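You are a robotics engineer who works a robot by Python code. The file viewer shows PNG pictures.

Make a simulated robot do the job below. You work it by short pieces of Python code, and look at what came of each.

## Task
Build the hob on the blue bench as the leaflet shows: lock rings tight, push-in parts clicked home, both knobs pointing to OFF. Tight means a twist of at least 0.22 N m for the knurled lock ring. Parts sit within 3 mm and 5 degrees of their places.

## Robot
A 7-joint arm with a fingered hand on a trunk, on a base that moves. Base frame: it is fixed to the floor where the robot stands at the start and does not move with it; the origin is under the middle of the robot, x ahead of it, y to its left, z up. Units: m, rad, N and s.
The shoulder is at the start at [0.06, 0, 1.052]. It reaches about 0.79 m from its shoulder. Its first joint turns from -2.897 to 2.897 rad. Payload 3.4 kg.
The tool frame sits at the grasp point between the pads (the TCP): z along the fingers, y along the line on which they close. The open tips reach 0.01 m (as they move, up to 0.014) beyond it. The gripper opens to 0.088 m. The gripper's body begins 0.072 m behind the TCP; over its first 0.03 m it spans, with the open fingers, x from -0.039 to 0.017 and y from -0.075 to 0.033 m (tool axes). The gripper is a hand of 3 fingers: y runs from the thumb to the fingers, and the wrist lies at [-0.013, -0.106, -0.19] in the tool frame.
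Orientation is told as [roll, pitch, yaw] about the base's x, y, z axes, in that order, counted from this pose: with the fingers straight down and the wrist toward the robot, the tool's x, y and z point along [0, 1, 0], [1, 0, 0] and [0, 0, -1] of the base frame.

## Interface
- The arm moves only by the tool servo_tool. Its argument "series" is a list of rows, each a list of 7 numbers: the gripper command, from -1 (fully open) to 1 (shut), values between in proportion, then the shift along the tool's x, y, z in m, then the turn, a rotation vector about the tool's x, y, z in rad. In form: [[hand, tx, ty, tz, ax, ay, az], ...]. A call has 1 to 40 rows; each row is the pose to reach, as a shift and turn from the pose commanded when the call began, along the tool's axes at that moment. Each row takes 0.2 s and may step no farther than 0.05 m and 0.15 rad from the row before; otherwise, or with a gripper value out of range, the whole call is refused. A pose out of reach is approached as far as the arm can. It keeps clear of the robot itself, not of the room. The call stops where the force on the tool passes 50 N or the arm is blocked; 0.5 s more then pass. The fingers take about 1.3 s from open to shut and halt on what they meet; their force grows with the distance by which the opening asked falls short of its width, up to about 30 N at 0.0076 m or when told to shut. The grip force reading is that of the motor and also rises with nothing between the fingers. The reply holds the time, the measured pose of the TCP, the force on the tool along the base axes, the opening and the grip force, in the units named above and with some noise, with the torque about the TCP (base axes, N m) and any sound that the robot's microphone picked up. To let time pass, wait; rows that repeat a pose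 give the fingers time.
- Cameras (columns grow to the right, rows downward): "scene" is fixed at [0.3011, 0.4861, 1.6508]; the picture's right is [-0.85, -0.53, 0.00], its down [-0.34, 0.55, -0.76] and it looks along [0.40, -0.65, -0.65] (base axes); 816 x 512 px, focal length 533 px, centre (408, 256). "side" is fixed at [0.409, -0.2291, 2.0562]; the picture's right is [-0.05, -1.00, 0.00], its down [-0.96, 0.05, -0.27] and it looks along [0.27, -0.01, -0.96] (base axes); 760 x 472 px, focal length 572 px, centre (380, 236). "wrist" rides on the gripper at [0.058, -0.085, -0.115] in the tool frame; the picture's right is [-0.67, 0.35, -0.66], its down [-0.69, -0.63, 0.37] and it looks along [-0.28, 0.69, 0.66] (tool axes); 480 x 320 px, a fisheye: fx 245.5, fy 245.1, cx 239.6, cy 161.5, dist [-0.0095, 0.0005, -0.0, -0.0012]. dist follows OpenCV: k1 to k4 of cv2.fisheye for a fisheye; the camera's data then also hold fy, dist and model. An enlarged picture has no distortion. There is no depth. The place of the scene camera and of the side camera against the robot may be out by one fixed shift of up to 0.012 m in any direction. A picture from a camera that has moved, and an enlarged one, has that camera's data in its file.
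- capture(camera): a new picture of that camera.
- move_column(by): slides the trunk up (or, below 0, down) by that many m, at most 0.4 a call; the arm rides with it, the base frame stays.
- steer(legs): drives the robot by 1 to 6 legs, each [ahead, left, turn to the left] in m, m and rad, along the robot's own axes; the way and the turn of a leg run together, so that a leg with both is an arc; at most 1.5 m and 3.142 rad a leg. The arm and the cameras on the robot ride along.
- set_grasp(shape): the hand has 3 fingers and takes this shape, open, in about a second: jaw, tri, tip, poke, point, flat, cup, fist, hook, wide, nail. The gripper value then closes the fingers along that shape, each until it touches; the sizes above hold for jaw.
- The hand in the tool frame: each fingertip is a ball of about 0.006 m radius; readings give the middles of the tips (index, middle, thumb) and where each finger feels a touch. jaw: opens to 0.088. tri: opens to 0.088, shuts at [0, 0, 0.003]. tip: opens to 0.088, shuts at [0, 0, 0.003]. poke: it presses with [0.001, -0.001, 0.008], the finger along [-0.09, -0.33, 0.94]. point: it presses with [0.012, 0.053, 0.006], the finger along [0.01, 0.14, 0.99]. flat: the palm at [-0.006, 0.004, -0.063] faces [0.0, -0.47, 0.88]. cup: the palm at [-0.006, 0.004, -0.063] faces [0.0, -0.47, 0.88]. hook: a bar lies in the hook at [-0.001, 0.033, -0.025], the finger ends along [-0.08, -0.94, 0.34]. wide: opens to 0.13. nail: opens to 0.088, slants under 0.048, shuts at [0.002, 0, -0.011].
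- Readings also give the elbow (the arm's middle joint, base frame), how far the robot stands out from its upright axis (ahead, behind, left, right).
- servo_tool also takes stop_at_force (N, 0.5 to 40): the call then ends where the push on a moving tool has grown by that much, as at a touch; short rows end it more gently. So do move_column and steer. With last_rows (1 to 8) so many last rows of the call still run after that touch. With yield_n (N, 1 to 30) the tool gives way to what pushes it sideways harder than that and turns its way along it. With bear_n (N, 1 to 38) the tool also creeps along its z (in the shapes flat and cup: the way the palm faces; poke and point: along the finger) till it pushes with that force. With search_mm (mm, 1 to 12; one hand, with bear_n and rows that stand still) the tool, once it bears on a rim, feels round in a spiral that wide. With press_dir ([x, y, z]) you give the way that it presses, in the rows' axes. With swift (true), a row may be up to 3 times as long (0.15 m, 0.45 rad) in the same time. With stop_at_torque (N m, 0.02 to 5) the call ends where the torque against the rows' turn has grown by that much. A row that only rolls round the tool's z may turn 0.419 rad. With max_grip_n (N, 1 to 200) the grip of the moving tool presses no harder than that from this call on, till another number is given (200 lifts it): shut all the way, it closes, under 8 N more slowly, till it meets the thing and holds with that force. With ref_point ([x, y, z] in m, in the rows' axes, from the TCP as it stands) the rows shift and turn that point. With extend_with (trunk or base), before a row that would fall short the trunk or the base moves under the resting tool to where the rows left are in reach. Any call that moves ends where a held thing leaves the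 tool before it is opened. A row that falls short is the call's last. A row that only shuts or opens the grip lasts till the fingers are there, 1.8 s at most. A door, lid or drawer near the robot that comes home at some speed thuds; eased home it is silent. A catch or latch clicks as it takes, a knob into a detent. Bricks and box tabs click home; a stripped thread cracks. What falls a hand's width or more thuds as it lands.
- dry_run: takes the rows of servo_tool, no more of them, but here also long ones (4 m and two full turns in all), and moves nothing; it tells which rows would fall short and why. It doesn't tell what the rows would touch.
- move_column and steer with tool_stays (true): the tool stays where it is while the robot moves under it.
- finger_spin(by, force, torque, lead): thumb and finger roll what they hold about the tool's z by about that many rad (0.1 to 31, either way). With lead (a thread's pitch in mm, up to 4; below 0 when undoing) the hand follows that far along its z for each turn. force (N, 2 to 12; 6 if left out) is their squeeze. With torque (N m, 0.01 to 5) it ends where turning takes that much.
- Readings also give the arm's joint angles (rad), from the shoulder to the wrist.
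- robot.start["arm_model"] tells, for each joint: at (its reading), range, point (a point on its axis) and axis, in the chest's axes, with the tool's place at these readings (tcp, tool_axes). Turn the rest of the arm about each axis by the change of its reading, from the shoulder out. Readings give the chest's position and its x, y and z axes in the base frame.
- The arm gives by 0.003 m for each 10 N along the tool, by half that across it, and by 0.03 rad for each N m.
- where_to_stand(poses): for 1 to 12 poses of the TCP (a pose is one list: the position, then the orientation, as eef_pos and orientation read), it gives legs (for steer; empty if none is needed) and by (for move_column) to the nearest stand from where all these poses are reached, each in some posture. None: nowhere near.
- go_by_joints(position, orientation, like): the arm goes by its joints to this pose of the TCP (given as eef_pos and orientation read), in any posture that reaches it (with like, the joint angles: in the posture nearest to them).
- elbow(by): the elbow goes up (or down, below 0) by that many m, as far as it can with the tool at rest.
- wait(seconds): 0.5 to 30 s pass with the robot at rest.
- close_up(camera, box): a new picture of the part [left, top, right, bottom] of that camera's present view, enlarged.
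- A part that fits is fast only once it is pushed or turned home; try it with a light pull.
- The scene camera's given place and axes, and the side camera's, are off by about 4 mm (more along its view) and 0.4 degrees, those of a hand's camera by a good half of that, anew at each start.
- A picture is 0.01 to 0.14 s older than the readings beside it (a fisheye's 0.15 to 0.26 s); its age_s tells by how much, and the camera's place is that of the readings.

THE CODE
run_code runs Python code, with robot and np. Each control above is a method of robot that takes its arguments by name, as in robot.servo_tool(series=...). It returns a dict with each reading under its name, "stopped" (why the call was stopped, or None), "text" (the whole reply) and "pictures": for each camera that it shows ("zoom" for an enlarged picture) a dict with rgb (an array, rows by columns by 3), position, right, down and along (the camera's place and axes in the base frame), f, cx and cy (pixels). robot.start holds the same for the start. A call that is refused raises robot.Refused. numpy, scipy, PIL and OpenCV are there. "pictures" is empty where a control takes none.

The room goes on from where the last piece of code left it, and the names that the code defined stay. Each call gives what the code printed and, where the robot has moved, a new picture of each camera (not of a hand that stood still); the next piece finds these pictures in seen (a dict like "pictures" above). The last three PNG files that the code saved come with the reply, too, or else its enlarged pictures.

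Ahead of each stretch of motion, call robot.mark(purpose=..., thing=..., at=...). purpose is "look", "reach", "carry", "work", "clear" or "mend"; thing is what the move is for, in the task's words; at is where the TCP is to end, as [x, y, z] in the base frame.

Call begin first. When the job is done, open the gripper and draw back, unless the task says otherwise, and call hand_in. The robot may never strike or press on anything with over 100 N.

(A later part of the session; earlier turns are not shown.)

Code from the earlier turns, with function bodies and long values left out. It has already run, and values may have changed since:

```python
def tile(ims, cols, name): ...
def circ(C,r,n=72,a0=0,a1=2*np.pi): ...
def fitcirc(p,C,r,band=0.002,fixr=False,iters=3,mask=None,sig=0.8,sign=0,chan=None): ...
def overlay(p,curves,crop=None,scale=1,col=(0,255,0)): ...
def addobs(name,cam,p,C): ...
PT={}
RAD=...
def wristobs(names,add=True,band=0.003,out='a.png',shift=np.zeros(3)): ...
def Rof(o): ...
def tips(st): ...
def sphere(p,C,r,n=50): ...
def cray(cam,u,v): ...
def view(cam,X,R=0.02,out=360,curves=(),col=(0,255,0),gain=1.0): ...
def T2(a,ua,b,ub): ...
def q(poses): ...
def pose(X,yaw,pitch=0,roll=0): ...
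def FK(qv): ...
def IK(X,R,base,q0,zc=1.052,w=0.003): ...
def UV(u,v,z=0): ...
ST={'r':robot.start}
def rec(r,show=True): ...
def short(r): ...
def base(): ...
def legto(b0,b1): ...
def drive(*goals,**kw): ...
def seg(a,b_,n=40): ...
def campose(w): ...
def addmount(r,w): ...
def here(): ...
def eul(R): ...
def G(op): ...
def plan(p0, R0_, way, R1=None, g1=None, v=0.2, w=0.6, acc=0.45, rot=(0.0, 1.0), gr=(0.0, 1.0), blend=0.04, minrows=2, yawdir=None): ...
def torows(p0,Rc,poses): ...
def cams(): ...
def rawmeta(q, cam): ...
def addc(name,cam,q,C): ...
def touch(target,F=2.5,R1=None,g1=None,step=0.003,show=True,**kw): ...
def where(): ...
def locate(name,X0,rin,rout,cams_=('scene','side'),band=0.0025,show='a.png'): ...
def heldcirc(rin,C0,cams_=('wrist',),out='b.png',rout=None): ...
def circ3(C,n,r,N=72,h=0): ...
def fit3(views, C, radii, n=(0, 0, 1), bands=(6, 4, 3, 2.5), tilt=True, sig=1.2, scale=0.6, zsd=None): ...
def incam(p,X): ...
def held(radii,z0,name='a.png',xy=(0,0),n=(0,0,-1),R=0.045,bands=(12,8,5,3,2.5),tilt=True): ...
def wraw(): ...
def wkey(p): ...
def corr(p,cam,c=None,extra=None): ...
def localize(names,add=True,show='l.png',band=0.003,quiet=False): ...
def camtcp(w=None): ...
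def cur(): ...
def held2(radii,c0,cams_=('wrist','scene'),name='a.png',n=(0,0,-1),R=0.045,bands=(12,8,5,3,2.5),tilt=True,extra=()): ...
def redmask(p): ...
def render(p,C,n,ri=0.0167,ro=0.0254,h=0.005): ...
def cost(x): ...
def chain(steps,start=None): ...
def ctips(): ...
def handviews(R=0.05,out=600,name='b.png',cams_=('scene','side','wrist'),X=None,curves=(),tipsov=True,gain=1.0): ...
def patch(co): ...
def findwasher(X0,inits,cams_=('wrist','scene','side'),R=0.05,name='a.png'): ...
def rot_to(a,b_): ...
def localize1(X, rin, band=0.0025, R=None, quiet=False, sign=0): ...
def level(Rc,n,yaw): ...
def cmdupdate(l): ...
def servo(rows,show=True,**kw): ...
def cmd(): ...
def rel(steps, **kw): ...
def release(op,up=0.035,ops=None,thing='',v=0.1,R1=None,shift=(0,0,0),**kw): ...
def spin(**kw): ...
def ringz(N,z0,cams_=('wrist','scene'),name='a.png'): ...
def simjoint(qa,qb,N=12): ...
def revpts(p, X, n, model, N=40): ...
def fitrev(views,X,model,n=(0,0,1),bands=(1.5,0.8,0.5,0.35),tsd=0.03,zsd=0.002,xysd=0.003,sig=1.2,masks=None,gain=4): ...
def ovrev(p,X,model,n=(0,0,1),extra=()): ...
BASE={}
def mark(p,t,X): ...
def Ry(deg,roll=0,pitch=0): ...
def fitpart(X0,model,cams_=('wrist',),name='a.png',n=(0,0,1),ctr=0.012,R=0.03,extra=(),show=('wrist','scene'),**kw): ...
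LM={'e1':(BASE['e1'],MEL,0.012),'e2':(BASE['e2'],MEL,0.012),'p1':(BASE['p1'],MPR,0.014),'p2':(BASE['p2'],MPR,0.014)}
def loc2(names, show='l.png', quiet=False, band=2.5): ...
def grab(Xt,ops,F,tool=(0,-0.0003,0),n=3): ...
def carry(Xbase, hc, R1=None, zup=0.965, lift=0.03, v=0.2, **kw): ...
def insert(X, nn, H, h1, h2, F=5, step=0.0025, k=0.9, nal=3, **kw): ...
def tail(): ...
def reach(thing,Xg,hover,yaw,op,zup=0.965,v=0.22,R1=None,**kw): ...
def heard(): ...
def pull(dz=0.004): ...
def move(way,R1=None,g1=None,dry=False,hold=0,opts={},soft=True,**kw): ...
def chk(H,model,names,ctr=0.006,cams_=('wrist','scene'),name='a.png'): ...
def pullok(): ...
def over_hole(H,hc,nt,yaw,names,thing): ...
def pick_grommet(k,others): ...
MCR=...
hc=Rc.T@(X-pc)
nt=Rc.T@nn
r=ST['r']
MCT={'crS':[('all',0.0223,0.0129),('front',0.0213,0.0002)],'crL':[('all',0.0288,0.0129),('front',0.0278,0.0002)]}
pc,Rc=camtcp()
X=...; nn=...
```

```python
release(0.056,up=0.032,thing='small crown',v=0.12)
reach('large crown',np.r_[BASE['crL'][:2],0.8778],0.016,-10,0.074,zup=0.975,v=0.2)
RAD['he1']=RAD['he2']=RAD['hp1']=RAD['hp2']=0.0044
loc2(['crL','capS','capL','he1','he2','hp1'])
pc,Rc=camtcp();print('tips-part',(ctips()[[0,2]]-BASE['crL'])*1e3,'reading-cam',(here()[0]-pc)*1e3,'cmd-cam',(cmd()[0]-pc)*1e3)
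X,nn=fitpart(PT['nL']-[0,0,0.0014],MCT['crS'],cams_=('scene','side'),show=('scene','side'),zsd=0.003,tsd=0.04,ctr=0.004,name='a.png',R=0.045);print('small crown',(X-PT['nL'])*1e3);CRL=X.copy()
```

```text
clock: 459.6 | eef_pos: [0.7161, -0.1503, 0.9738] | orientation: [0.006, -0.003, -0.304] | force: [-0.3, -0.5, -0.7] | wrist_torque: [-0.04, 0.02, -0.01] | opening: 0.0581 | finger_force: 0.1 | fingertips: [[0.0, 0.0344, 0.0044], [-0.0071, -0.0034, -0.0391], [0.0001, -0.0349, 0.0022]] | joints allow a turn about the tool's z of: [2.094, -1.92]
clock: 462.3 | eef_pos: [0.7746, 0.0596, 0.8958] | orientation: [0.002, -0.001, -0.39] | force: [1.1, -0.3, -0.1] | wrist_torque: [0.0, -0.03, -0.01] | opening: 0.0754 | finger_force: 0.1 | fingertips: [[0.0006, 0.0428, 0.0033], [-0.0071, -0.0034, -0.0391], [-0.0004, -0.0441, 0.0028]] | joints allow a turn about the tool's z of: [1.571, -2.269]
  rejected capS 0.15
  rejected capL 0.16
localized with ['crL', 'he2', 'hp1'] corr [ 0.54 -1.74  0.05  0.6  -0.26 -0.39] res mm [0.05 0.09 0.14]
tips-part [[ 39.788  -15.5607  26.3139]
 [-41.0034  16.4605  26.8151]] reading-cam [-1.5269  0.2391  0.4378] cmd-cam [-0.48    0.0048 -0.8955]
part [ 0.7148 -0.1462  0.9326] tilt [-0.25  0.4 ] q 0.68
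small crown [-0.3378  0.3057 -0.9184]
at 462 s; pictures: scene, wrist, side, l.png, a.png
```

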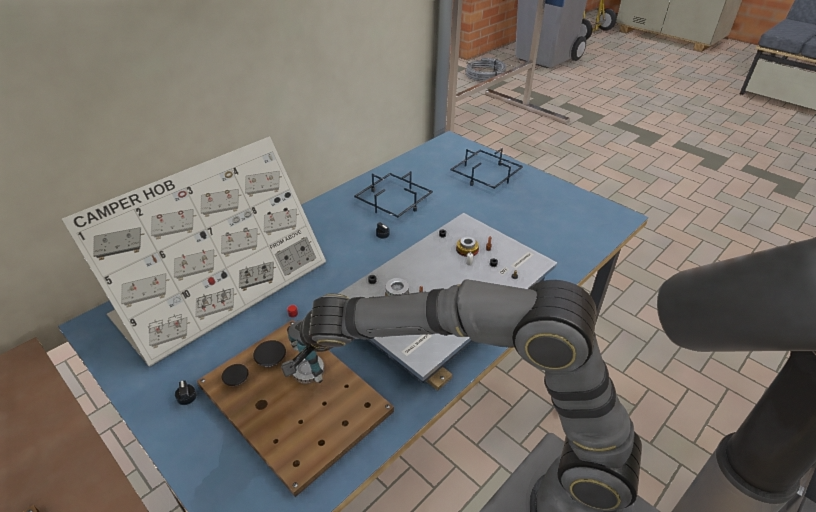

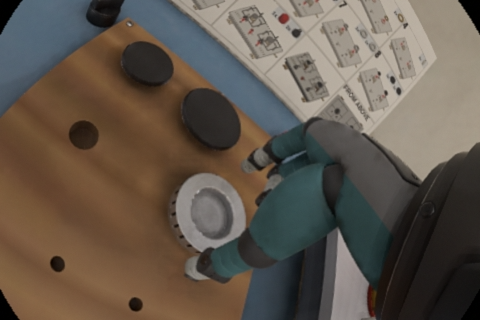

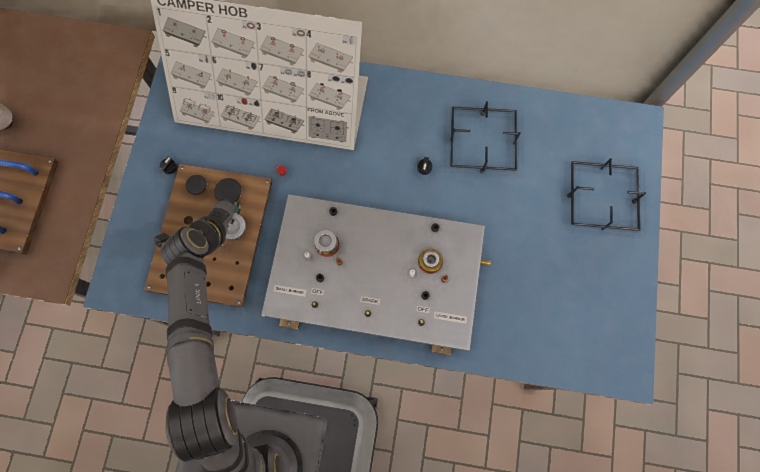

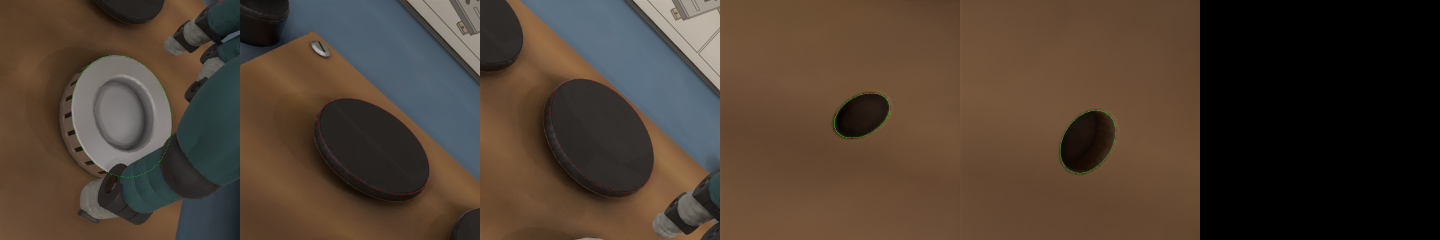

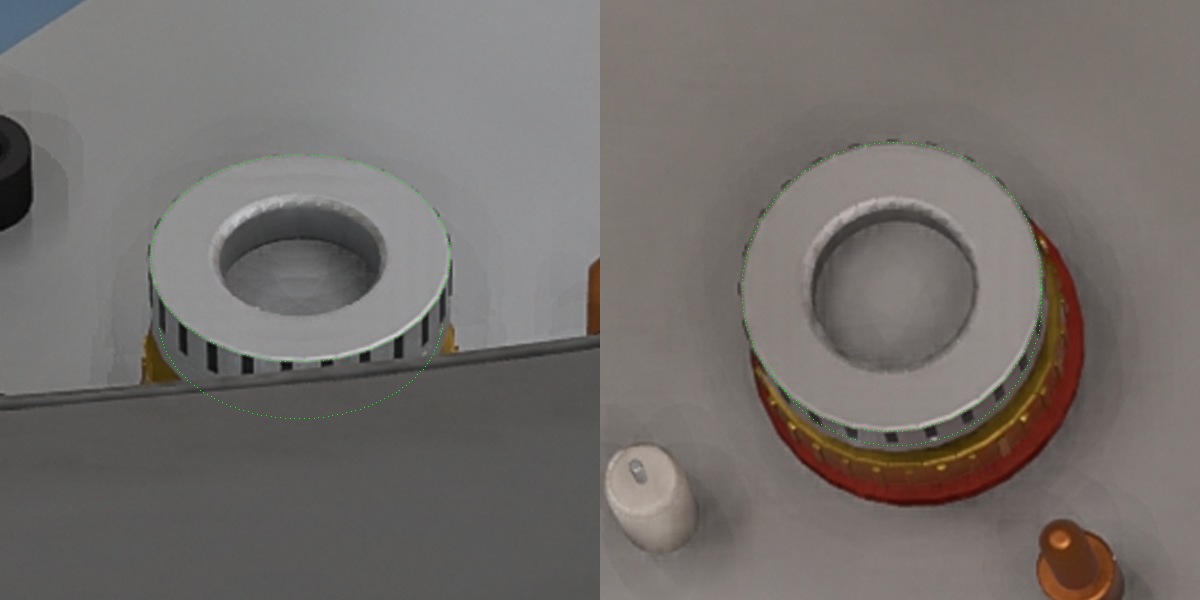

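```python
grab(np.r_[BASE['crL'][:2],0.8778],[0.061,0.047,0.047],10,tool=(0.0,-0.0008,0))
loc2(['he2','hp1','he1'],show=None,quiet=True)
X,nn=fitpart(BASE['crL'],MCT['crL'],zsd=0.0002,tsd=0.02,ctr=0.01,R=0.05,name='a.png')
pc,Rc=camtcp();hc=Rc.T@(X-pc);nt=Rc.T@nn;print('in tool',hc*1e3,'moved',(X-BASE['crL'])*1e3)
r=ST['r'];assert 0.049<r['opening']<0.060 and r['finger_force']>4 and np.linalg.norm(hc[:2])<0.004
mark('carry','large crown',PT['nR']+[0,0,0.011])
carry(PT['nR']+[0,0,0.020],hc,R1=Ry(-5),zup=1.0,v=0.22)
loc2(['GBR','GFR','ER','PR','GBL'],quiet=True);pc,Rc=camtcp()
X,nn=fitpart(pc+Rc@hc,MCT['crL'],n=Rc@nt,cams_=('wrist','scene'),zsd=0.0004,tsd=0.04,ctr=0.0,extra=[circ(PT['nR'],0.0159,120)],name='b.png',R=0.05)
print('in tool',Rc.T@(X-pc)*1e3,'off',(X-PT['nR'])*1e3,'cmd-cam',(cmd()[0]-pc)*1e3)
```

```text
shift [  0.78  -0.42 -17.56]
clock: 465.2 | eef_pos: [0.7755, 0.0599, 0.8797] | orientation: [0.002, -0.001, -0.39] | force: [-0.8, -0.4, 0.5] | mean force: [0.06, 0.06, -0.38] | wrist_torque: [0.0, -0.01, 0.02] | opening: 0.0523 | finger_force: 9.8 | fingertips: [[0.0003, 0.0309, 0.0028], [-0.0071, -0.0021, -0.0453], [-0.0004, -0.0315, 0.0023]] | touch: [[-0.0003, 0.028, 0.0026], -, [0.0005, -0.0286, 0.0028]] | joints allow a turn about the tool's z of: [1.571, -2.443]
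localized with ['he2', 'hp1'] corr [-1.12 -1.12  0.76  0.34 -0.11  0.78] res mm [0.03 0.03]
part [0.7757 0.0602 0.866 ] tilt [-0.59 -1.69] q 0.68
in tool [ 0.9853 -1.1355 12.0744] moved [-0.4548  0.9995  0.2737]
clock: 469.9 | eef_pos: [0.6706, -0.3598, 0.9646] | orientation: [-0.002, -0.003, -0.301] | force: [-0.2, 0.3, -0.7] | wrist_torque: [-0.03, -0.02, -0.01] | opening: 0.0522 | finger_force: 9.5 | fingertips: [[0.0003, 0.0309, 0.0028], [-0.007, -0.0017, -0.0483], [-0.0004, -0.0315, 0.0023]] | touch: [[-0.0002, 0.0282, 0.0028], -, [-0.0008, -0.0281, 0.0029]] | joints allow a turn about the tool's z of: [1.92, -0.873]
localized with ['GBR', 'GFR', 'ER', 'GBL'] corr [ 0.72 -0.56  1.07  0.65 -0.65 -1.97] res mm [0.04 0.04 0.13 0.04]
part [ 0.6704 -0.3591  0.9525] tilt [-0.68  0.32] q 0.58
in tool [ 0.9747 -1.1358 11.7514] off [ 1.8296 -1.4217 18.9681] cmd-cam [-1.3977  1.1288  1.0065]
at 470 s; pictures: scene, wrist, side, a.png, l.png, b.png
```

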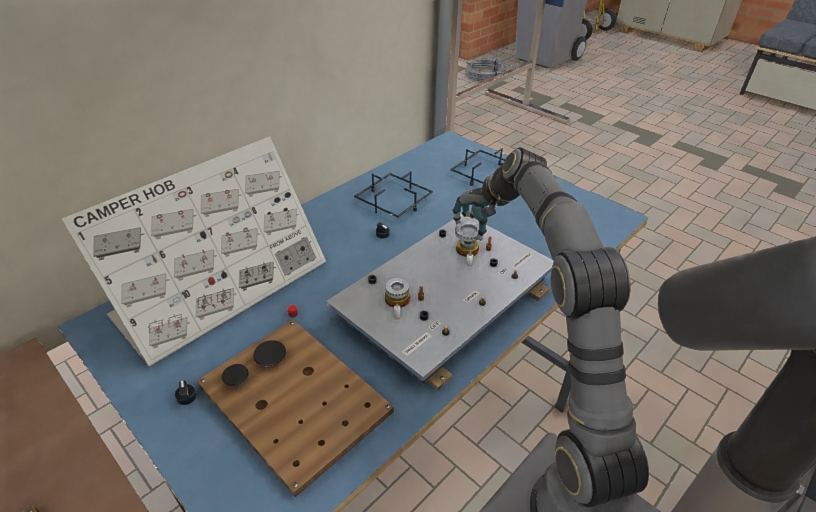

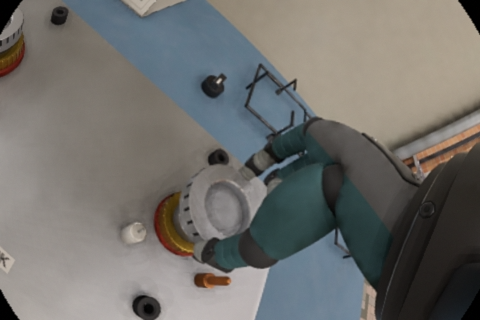

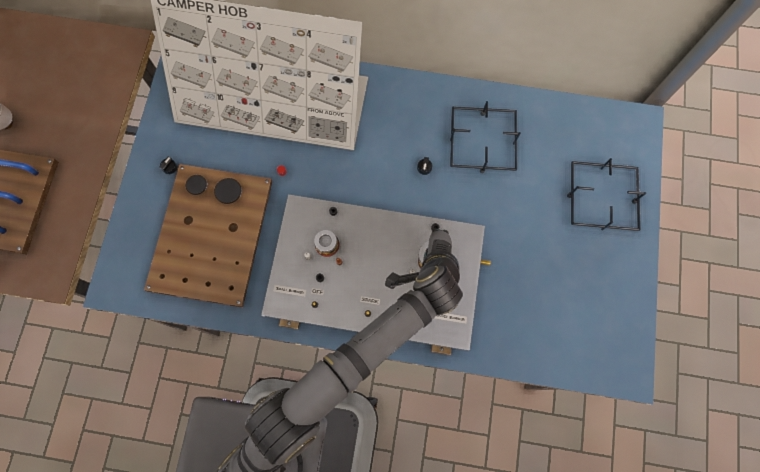

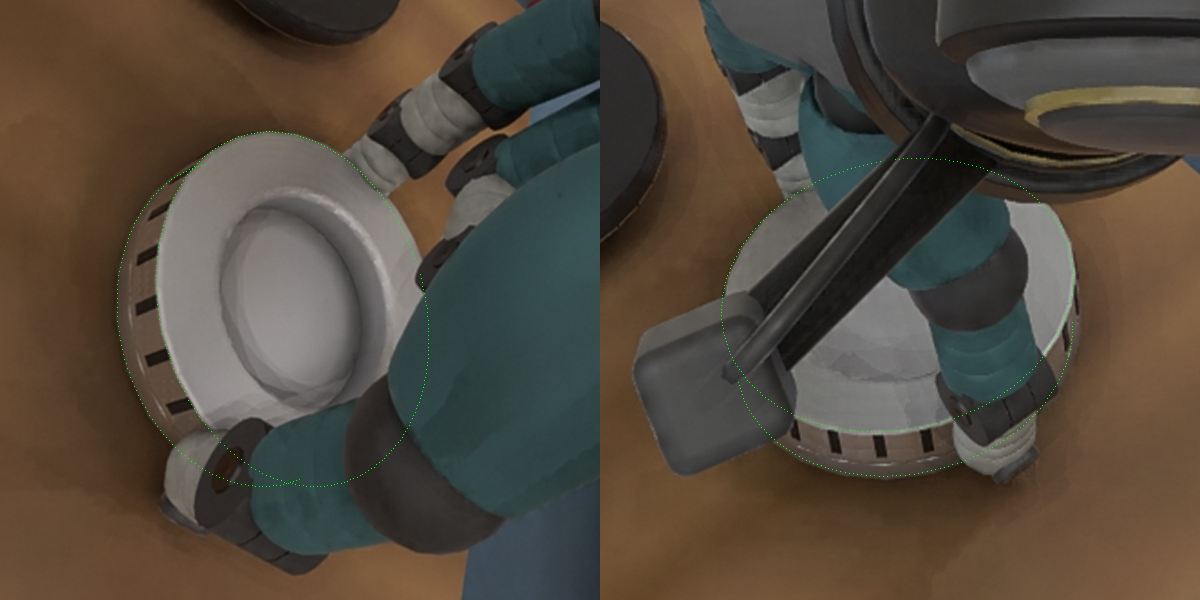

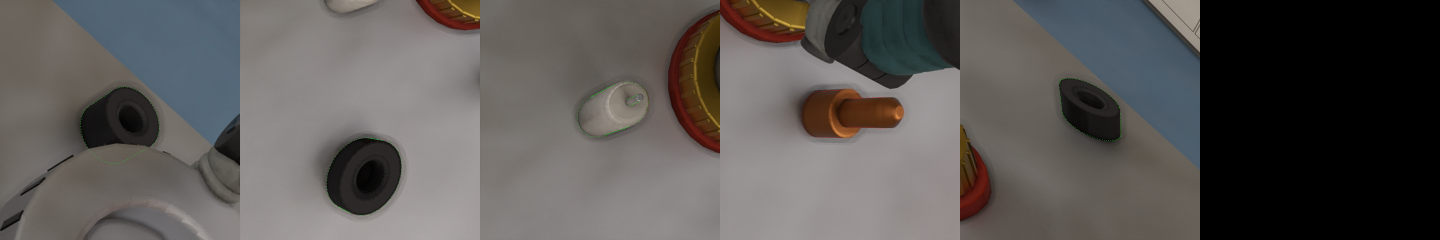

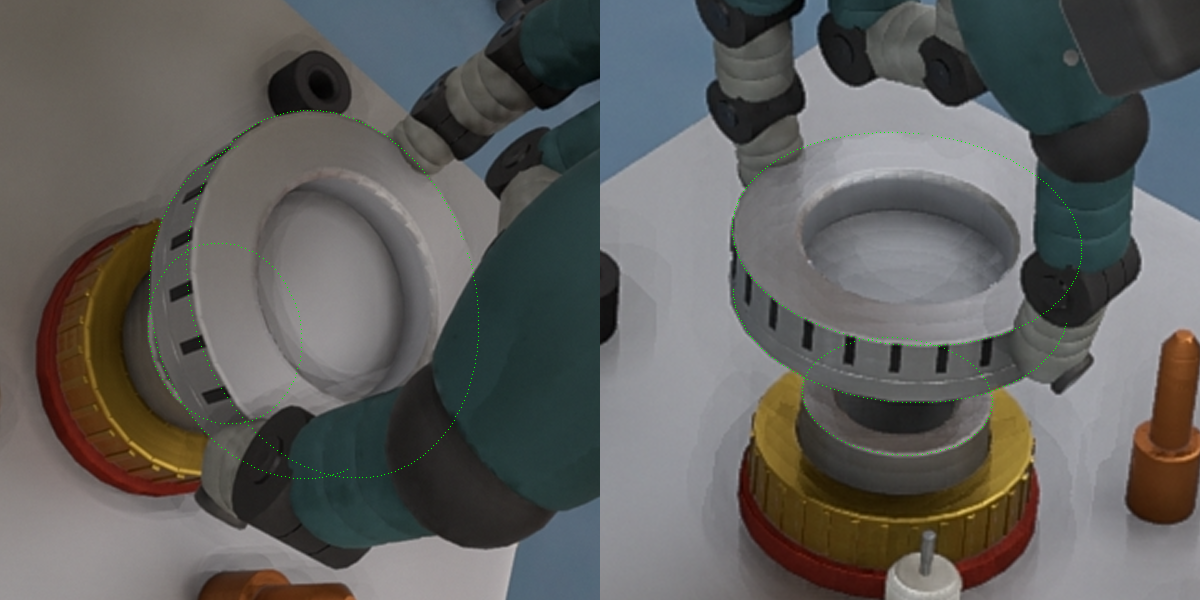

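```python
mark('work','large crown',PT['nR']+[0,0,0.011])
insert(X+[-0.0003,0.0003,0],nn*[0.5,0.5,1],PT['nR'],0.013,-0.005,F=7,step=0.003);tail()
loc2(['GBR','GFR','ER','GBL'],show=None,quiet=True);pc,Rc=camtcp()
X,nn=fitpart(PT['nR']-[0,0,0.001],MCT['crL'],cams_=('wrist','scene'),zsd=0.003,tsd=0.04,xysd=0.0004,ctr=0.004,name='a.png',R=0.05,bands=(3,1.5,0.8,0.5,0.35))
print('in tool',Rc.T@(X-pc)*1e3,'off',(X-PT['nR'])*1e3)
ims=[];MCP={'capS':[('back',0.0223,0),('front',0.0225,-0.0055),('front',0.0215,0)],'capL':[('back',0.0288,0),('front',0.029,-0.0055),('front',0.028,0)]}
for k in ('capS','capL'):
    for c in ('scene','side'): ims.append(ovrev(view(c,PT[k],0.034,600,gain=1.8),PT[k],MCP[k]))
tile(ims,2,'b.png')
```

```text
clock: 472.0 | eef_pos: [0.6687, -0.3579, 0.9438] | orientation: [-0.002, 0.005, -0.303] | force: [1.4, -0.5, 6.0] | wrist_torque: [-0.01, -0.03, 0.0] | opening: 0.0513 | finger_force: 10.2 | fingertips: [[0.0003, 0.0309, 0.0028], [-0.007, -0.0017, -0.0483], [-0.0004, -0.0315, 0.0023]] | touch: [[0.0004, 0.0274, 0.0035], -, [-0.0005, -0.0283, 0.0026]] | joints allow a turn about the tool's z of: [2.094, -0.873]

localized with ['GBR', 'GFR', 'ER'] corr [ 0.68 -0.48  0.21  0.02 -0.81 -0.92] res mm [0.05 0.06 0.08]
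part [ 0.6685 -0.3576  0.9325] tilt [-0.61  0.34] q 0.67
in tool [ 0.3231 -0.1305 11.4788] off [-0.0185  0.0923 -1.0509]
at 472 s; pictures: scene, wrist, side, a.png, b.png
```

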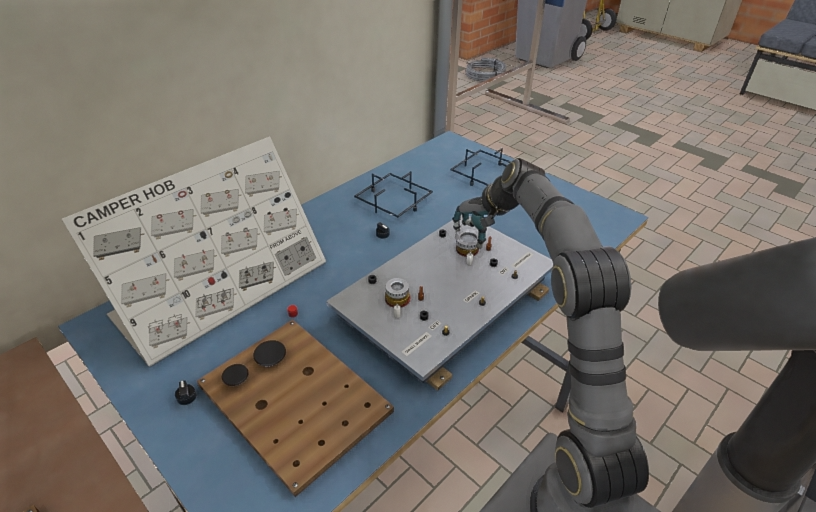

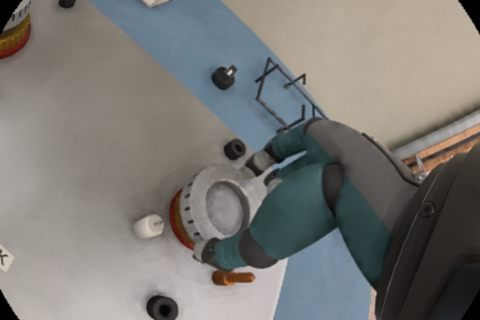

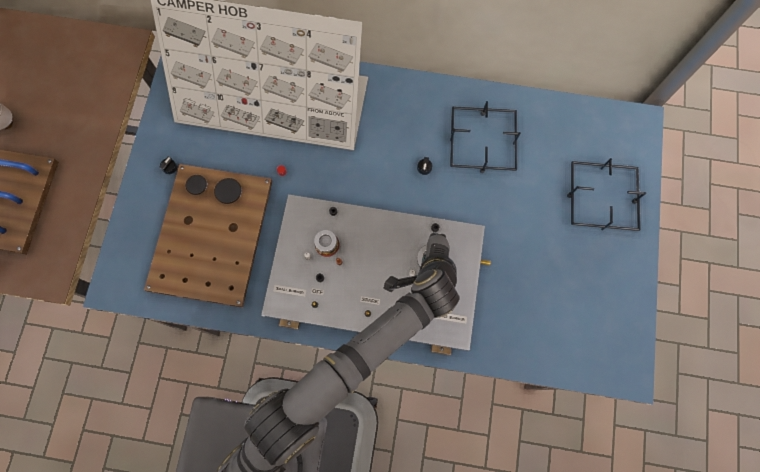

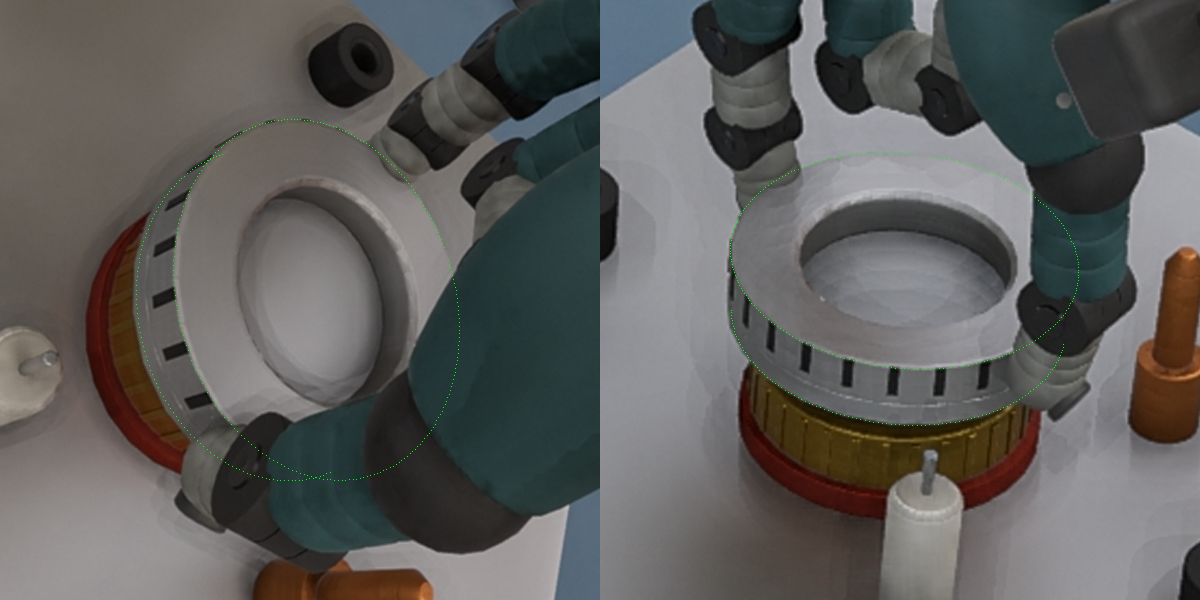

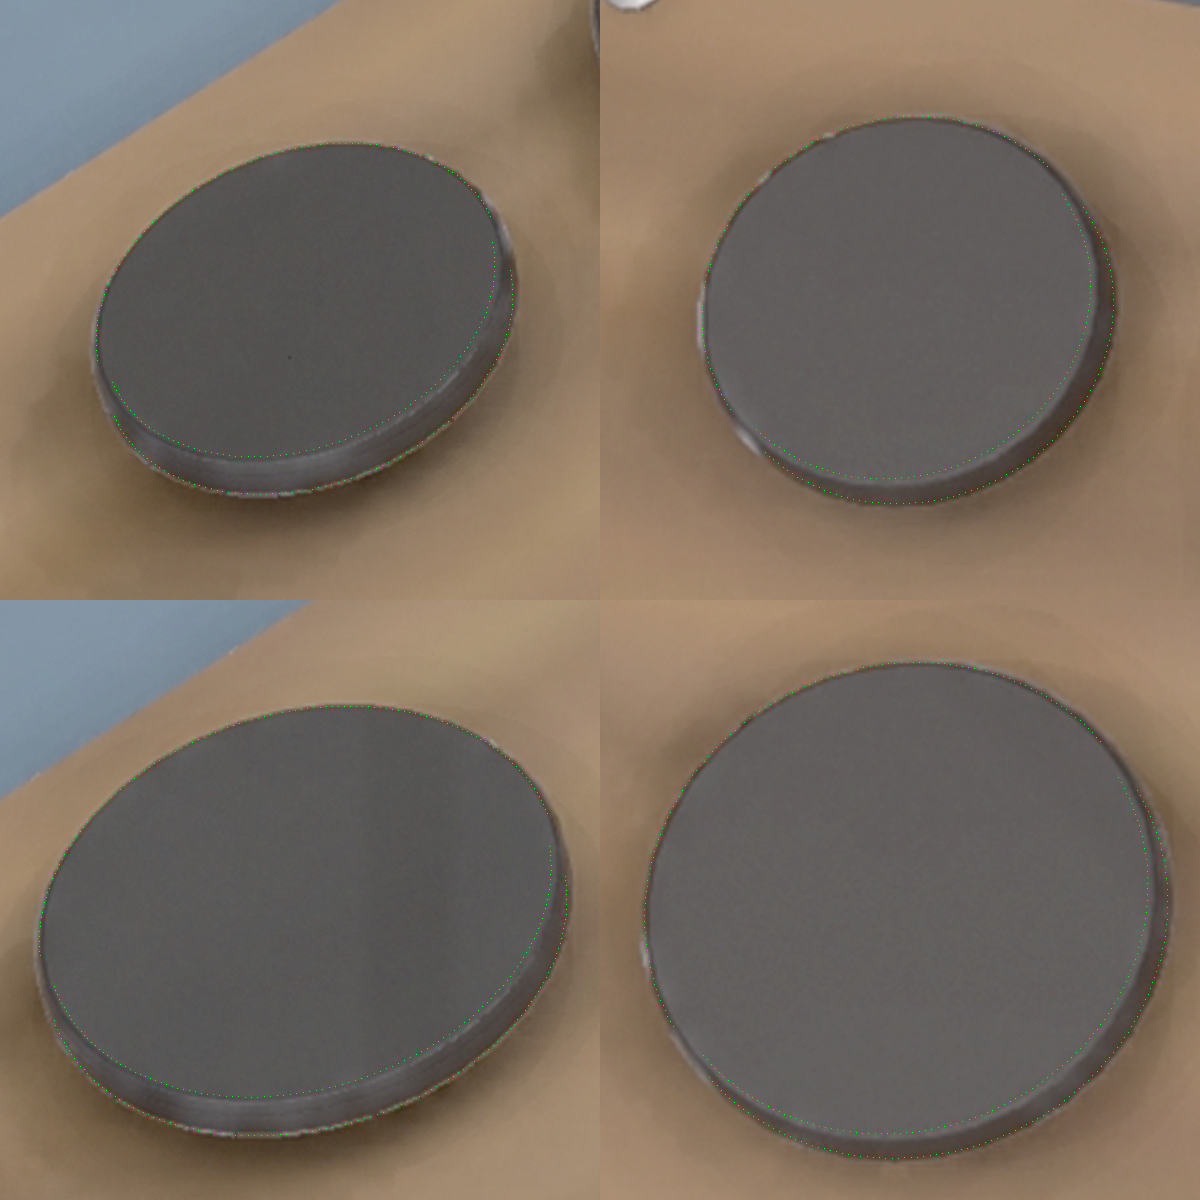

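```python
release(0.068,up=0.036,thing='large crown',v=0.12)
MCP={'capS':[('back',0.0223,0),('front',0.0225,-0.0055),('front',0.0219,0)],'capL':[('back',0.0288,0),('front',0.029,-0.0055),('front',0.0284,0)]}
for k in ('capS','capL'):
    vs=[view(c,PT[k],0.04,480,gain=1.5) for c in ('scene','side')]
    X,nn,q_=fitrev(vs,PT[k],MCP[k],tsd=0.003,bands=(1,0.6,0.35));print(k,X,PT[k],q_);BASE[k]=X;LM[k]=(X,MCP[k],-0.002)
for k in ('crS','crL'):
    X0=np.r_[BASE[k][:2],0.8657];p=view('side',X0,0.02,400);C_,rr,e=fitcirc(p,X0,0.0105,band=0.002,iters=4,sig=1.2);print('hole',k,C_,rr,e);PT['h'+k]=X0;RAD['h'+k]=rr
reach('small black cap',np.r_[BASE['capS'][:2],0.8772],0.015,0,0.061,zup=0.985,v=0.24)
loc2(['capS','capL','hcrS','hcrL','he1','he2'])
pc,Rc=camtcp();print('tips-part',(ctips()[[0,2]]-BASE['capS'])*1e3,'reading-cam',(here()[0]-pc)*1e3,'cmd-cam',(cmd()[0]-pc)*1e3)
X,nn=fitpart(PT['nR']-[0,0,0.001],MCT['crL'],cams_=('scene','side'),show=('scene','side'),zsd=0.003,tsd=0.04,ctr=0.004,name='a.png',R=0.05);print('large crown',(X-PT['nR'])*1e3);CRR=X.copy()
```

```text
clock: 475.4 | eef_pos: [0.6683, -0.3582, 0.9778] | orientation: [-0.001, 0.008, -0.304] | force: [-0.1, -0.4, 0.2] | wrist_torque: [0.01, 0.04, 0.01] | opening: 0.0687 | finger_force: 0.0 | fingertips: [[-0.0001, 0.04, 0.0035], [-0.0068, -0.0029, -0.0404], [-0.0001, -0.0404, 0.003]] | joints allow a turn about the tool's z of: [1.92, -0.873]
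capS [0.8758 0.1396 0.8772] [0.8759 0.1398 0.8775] 0.5020161290322581
capL [0.8579 0.07   0.8774] [0.8581 0.0701 0.8775] 0.481089258698941
hole crS [0.7974 0.1568 0.8657] 0.010312977016545844 0.038016692587512606
hole crL [0.7759 0.0592 0.8657] 0.010327876598241486 0.039230895670424454
clock: 479.9 | eef_pos: [0.8742, 0.1412, 0.8929] | orientation: [-0.001, 0.001, -0.214] | force: [1.2, 0.2, 0.0] | wrist_torque: [0.02, -0.02, -0.04] | opening: 0.0649 | finger_force: 0.0 | fingertips: [[0.0005, 0.0367, 0.0049], [-0.0074, -0.0024, -0.0389], [-0.0001, -0.0376, 0.0021]] | joints allow a turn about the tool's z of: [0.524, -1.222]
  rejected capS 0.39
localized with ['capL'] corr [-1.67 -0.21  0.33  0.27 -1.01  0.42] res mm [0.02]
tips-part [[ 34.7719  -5.0244   9.41  ]
 [-37.9574  10.1533  12.3705]] reading-cam [-0.3968 -0.7015  1.2655] cmd-cam [ 0.66   -1.7471  0.7988]
part [ 0.668  -0.3574  0.9327] tilt [-0.07  0.35] q 0.63
large crown [-0.4939  0.2155 -0.8424]
at 480 s; pictures: scene, wrist, side, l.png, a.png
```

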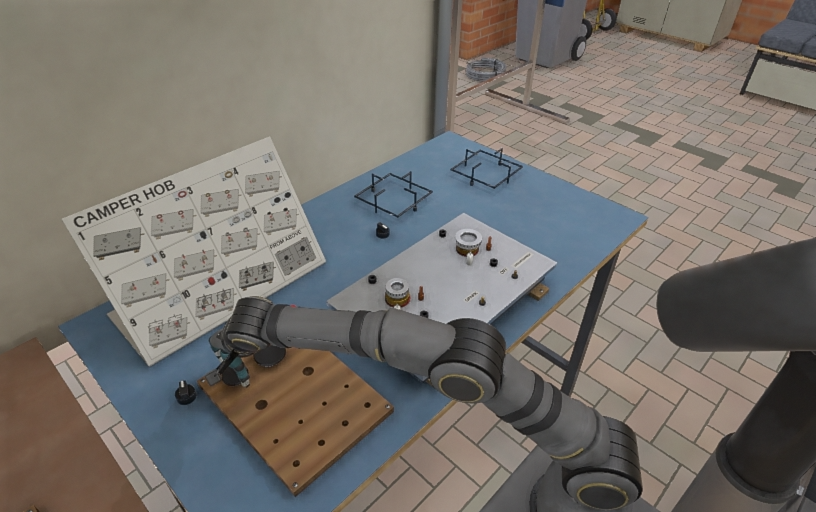

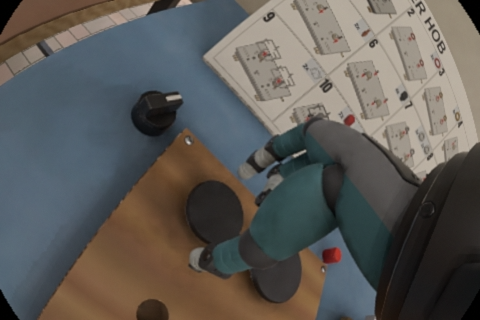

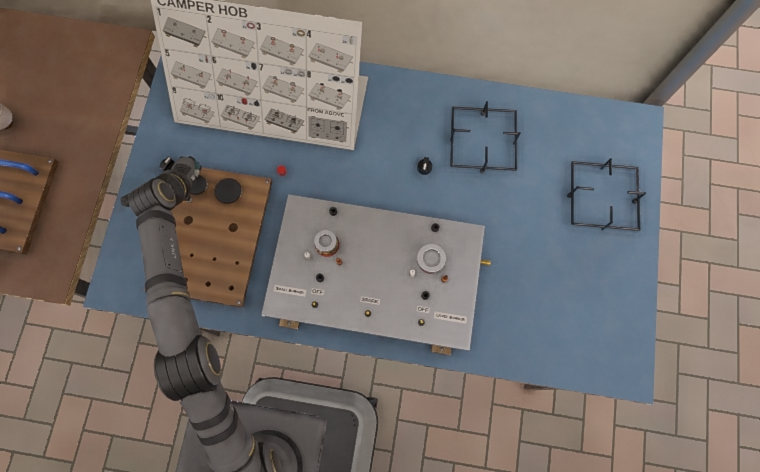

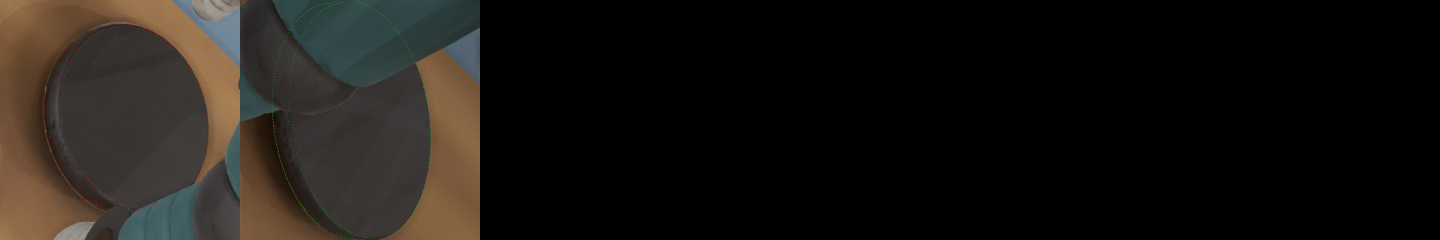

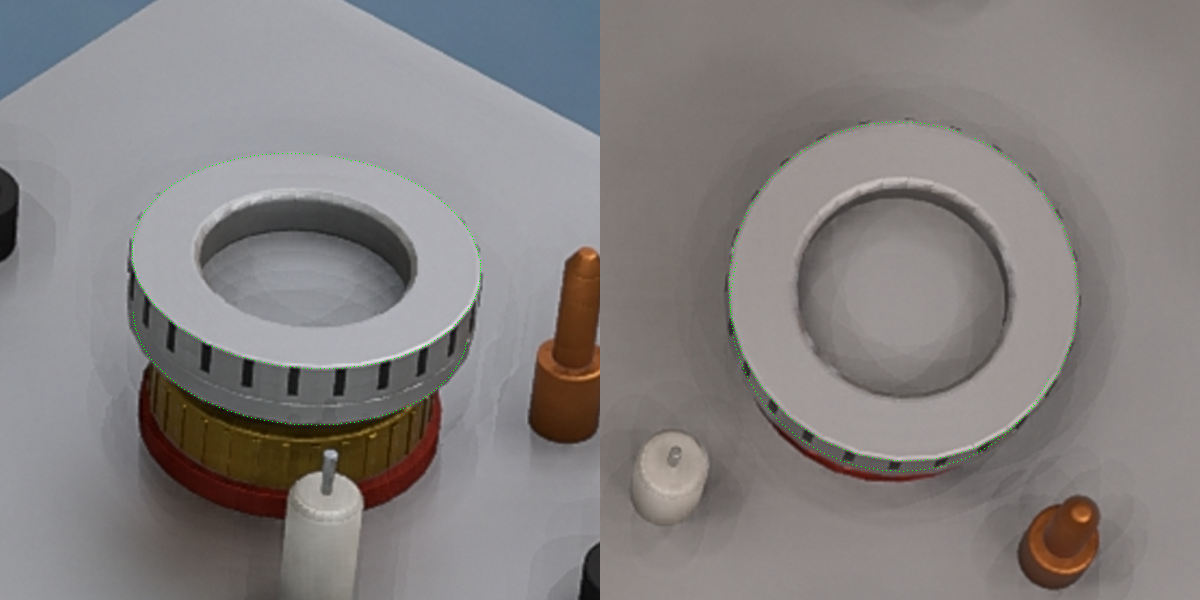

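```python
MCP={'capS':[('back',0.0224,-0.0002),('front',0.0225,-0.0055)],'capL':[('back',0.0289,-0.0002),('front',0.029,-0.0055)]}
for k in ('capS','capL'): LM[k]=(PT[k].copy(),MCP[k],-0.002);BASE[k]=PT[k].copy()
loc2(['capS','capL'])
pc,Rc=camtcp();print('tips-part',(ctips()[[0,2]]-BASE['capS'])*1e3,'reading-cam',(here()[0]-pc)*1e3,'cmd-cam',(cmd()[0]-pc)*1e3)
grab(np.r_[BASE['capS'][:2],0.8770],[0.048,0.035,0.035],8,tool=(-0.0003,-0.0008,0))
loc2(['capL'],show=None,quiet=True)
X,nn=fitpart(BASE['capS'],MCP['capS'],zsd=0.0003,tsd=0.02,ctr=0.0,R=0.045,name='a.png')
pc,Rc=camtcp();hc=Rc.T@(X-pc);nt=Rc.T@nn;print('in tool',hc*1e3,'moved',(X-BASE['capS'])*1e3)
```

```text
rejected capS 0.52
localized with ['capL'] corr [-1.71 -0.38  0.41  0.41 -1.04  0.4 ] res mm [0.02]
tips-part [[ 34.8148  -5.0721   9.1138]
 [-37.9166  10.097   12.0684]] reading-cam [-0.5899 -0.7931  1.2781] cmd-cam [ 0.467  -1.8386  0.8115]
shift [  1.99  -2.09 -14.62]
clock: 483.2 | eef_pos: [0.8778, 0.1378, 0.878] | orientation: [-0.001, 0.001, -0.214] | force: [-0.3, -0.7, -1.0] | mean force: [-0.28, 0.2, 0.13] | wrist_torque: [-0.01, -0.02, -0.02] | opening: 0.0401 | finger_force: 7.8 | fingertips: [[0.0, 0.0251, 0.0036], [-0.007, -0.0029, -0.045], [-0.0006, -0.0289, 0.0031]] | touch: [[0.0013, 0.0213, 0.0037], -, [0.0009, -0.0242, 0.0035]] | joints allow a turn about the tool's z of: [0.524, -1.222]
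localized with ['capL'] corr [-0.42 -0.7   0.42  0.59 -0.35  0.03] res mm [0.01]
part [0.8762 0.142  0.8778] tilt [0.43 0.98] q 0.78
in tool [ 1.8681 -1.7501 -0.4483] moved [0.2729 2.1897 0.3006]
at 483 s; pictures: scene, wrist, side, l.png, a.png
```

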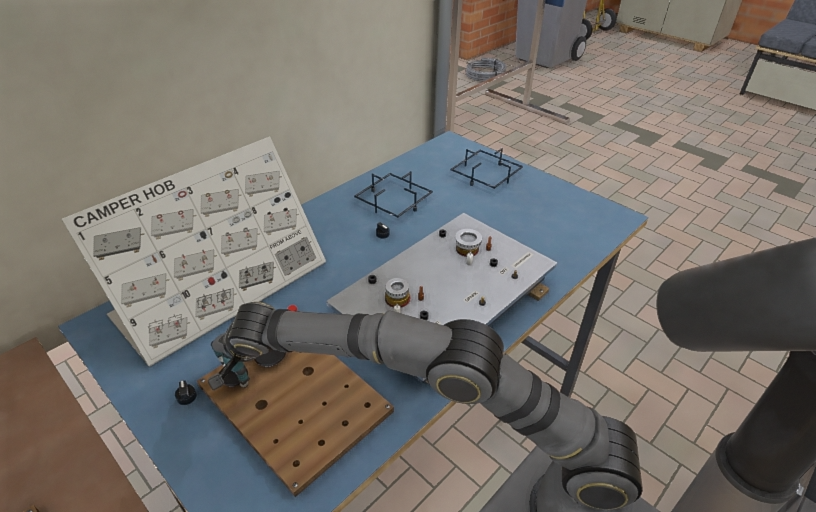

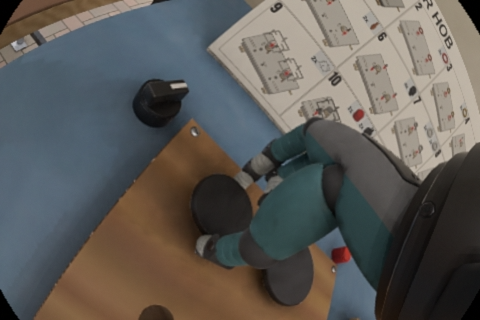

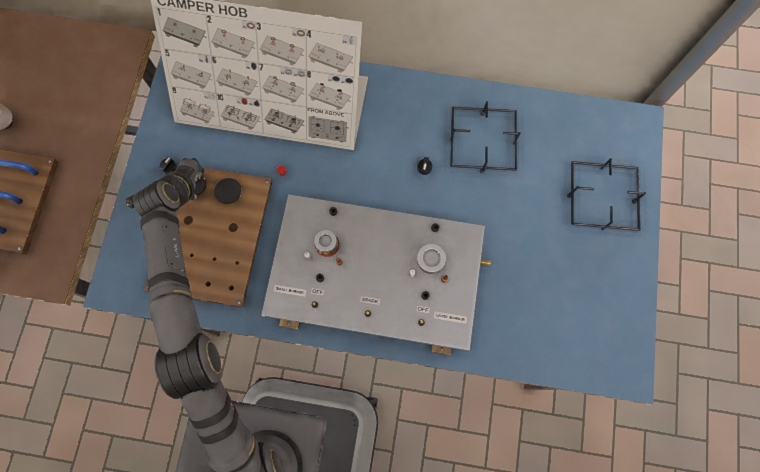

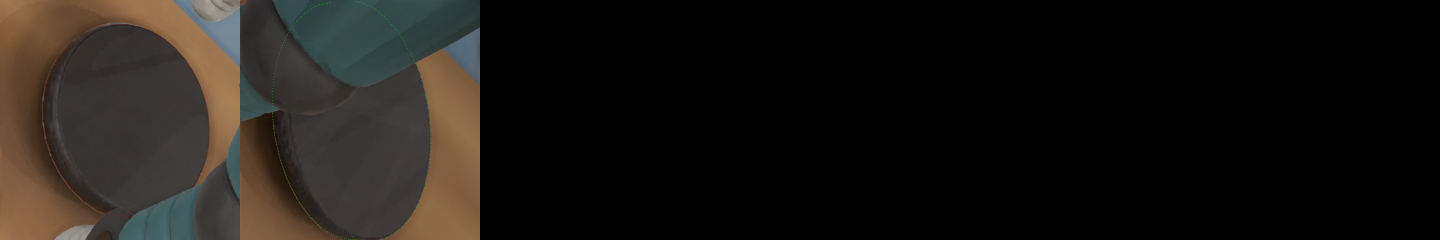

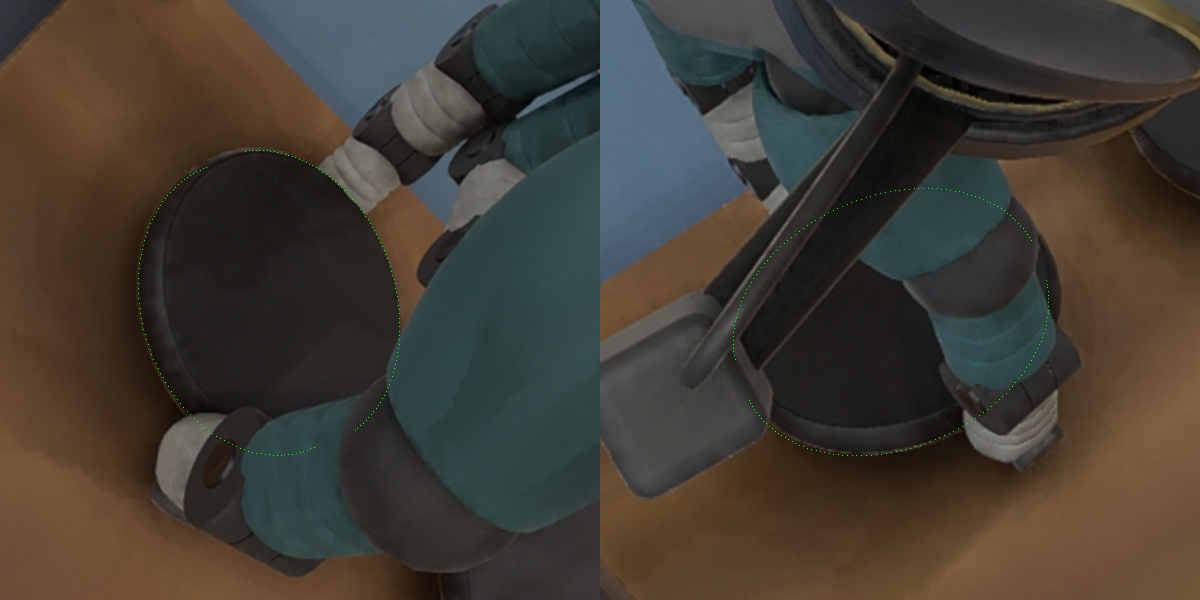

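```python
LM.pop('capS');HL=np.r_[CRL[:2],CRL[2]+0.0129+0.0057];HR=np.r_[CRR[:2],CRR[2]+0.0129+0.0057]
mark('carry','small black cap',HL)
carry(HL+[0,0,0.014],hc,R1=Ry(-5),zup=0.985,v=0.2)
loc2(['GBL','GFL','EL','GBR','GFR','ER'],quiet=True);pc,Rc=camtcp()
X,nn=fitpart(pc+Rc@hc,MCP['capS'],n=Rc@nt,cams_=('wrist','scene'),zsd=0.0004,tsd=0.04,ctr=-0.01,extra=[circ(CRL+[0,0,0.0129],0.0223,120)],name='b.png',R=0.045)
print('in tool',Rc.T@(X-pc)*1e3,'off',(X-HL)*1e3,'cmd-cam',(cmd()[0]-pc)*1e3)
```

```text
clock: 487.4 | eef_pos: [0.7172, -0.1468, 0.9635] | orientation: [0.002, -0.002, -0.298] | force: [0.9, 0.9, -0.8] | wrist_torque: [0.02, 0.0, 0.02] | opening: 0.0394 | finger_force: 7.9 | fingertips: [[0.0, 0.0246, 0.0033], [-0.0068, -0.0017, -0.0482], [-0.0006, -0.0289, 0.0031]] | touch: [[0.0006, 0.0202, 0.003], -, [0.0006, -0.0254, 0.0033]] | joints allow a turn about the tool's z of: [2.094, -1.92]
localized with ['GBL', 'GFL', 'EL', 'GBR'] corr [ 1.4   0.26 -0.12  0.13  0.02 -0.75] res mm [0.02 0.12 0.13 0.03]
part [ 0.7152 -0.1439  0.9646] tilt [0.95 2.41] q 0.72
in tool [ 2.5828 -2.864  -1.1378] off [ 0.4081  2.2748 13.3572] cmd-cam [-0.8346 -0.6966  0.9058]
at 487 s; pictures: scene, wrist, side, l.png, b.png
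```

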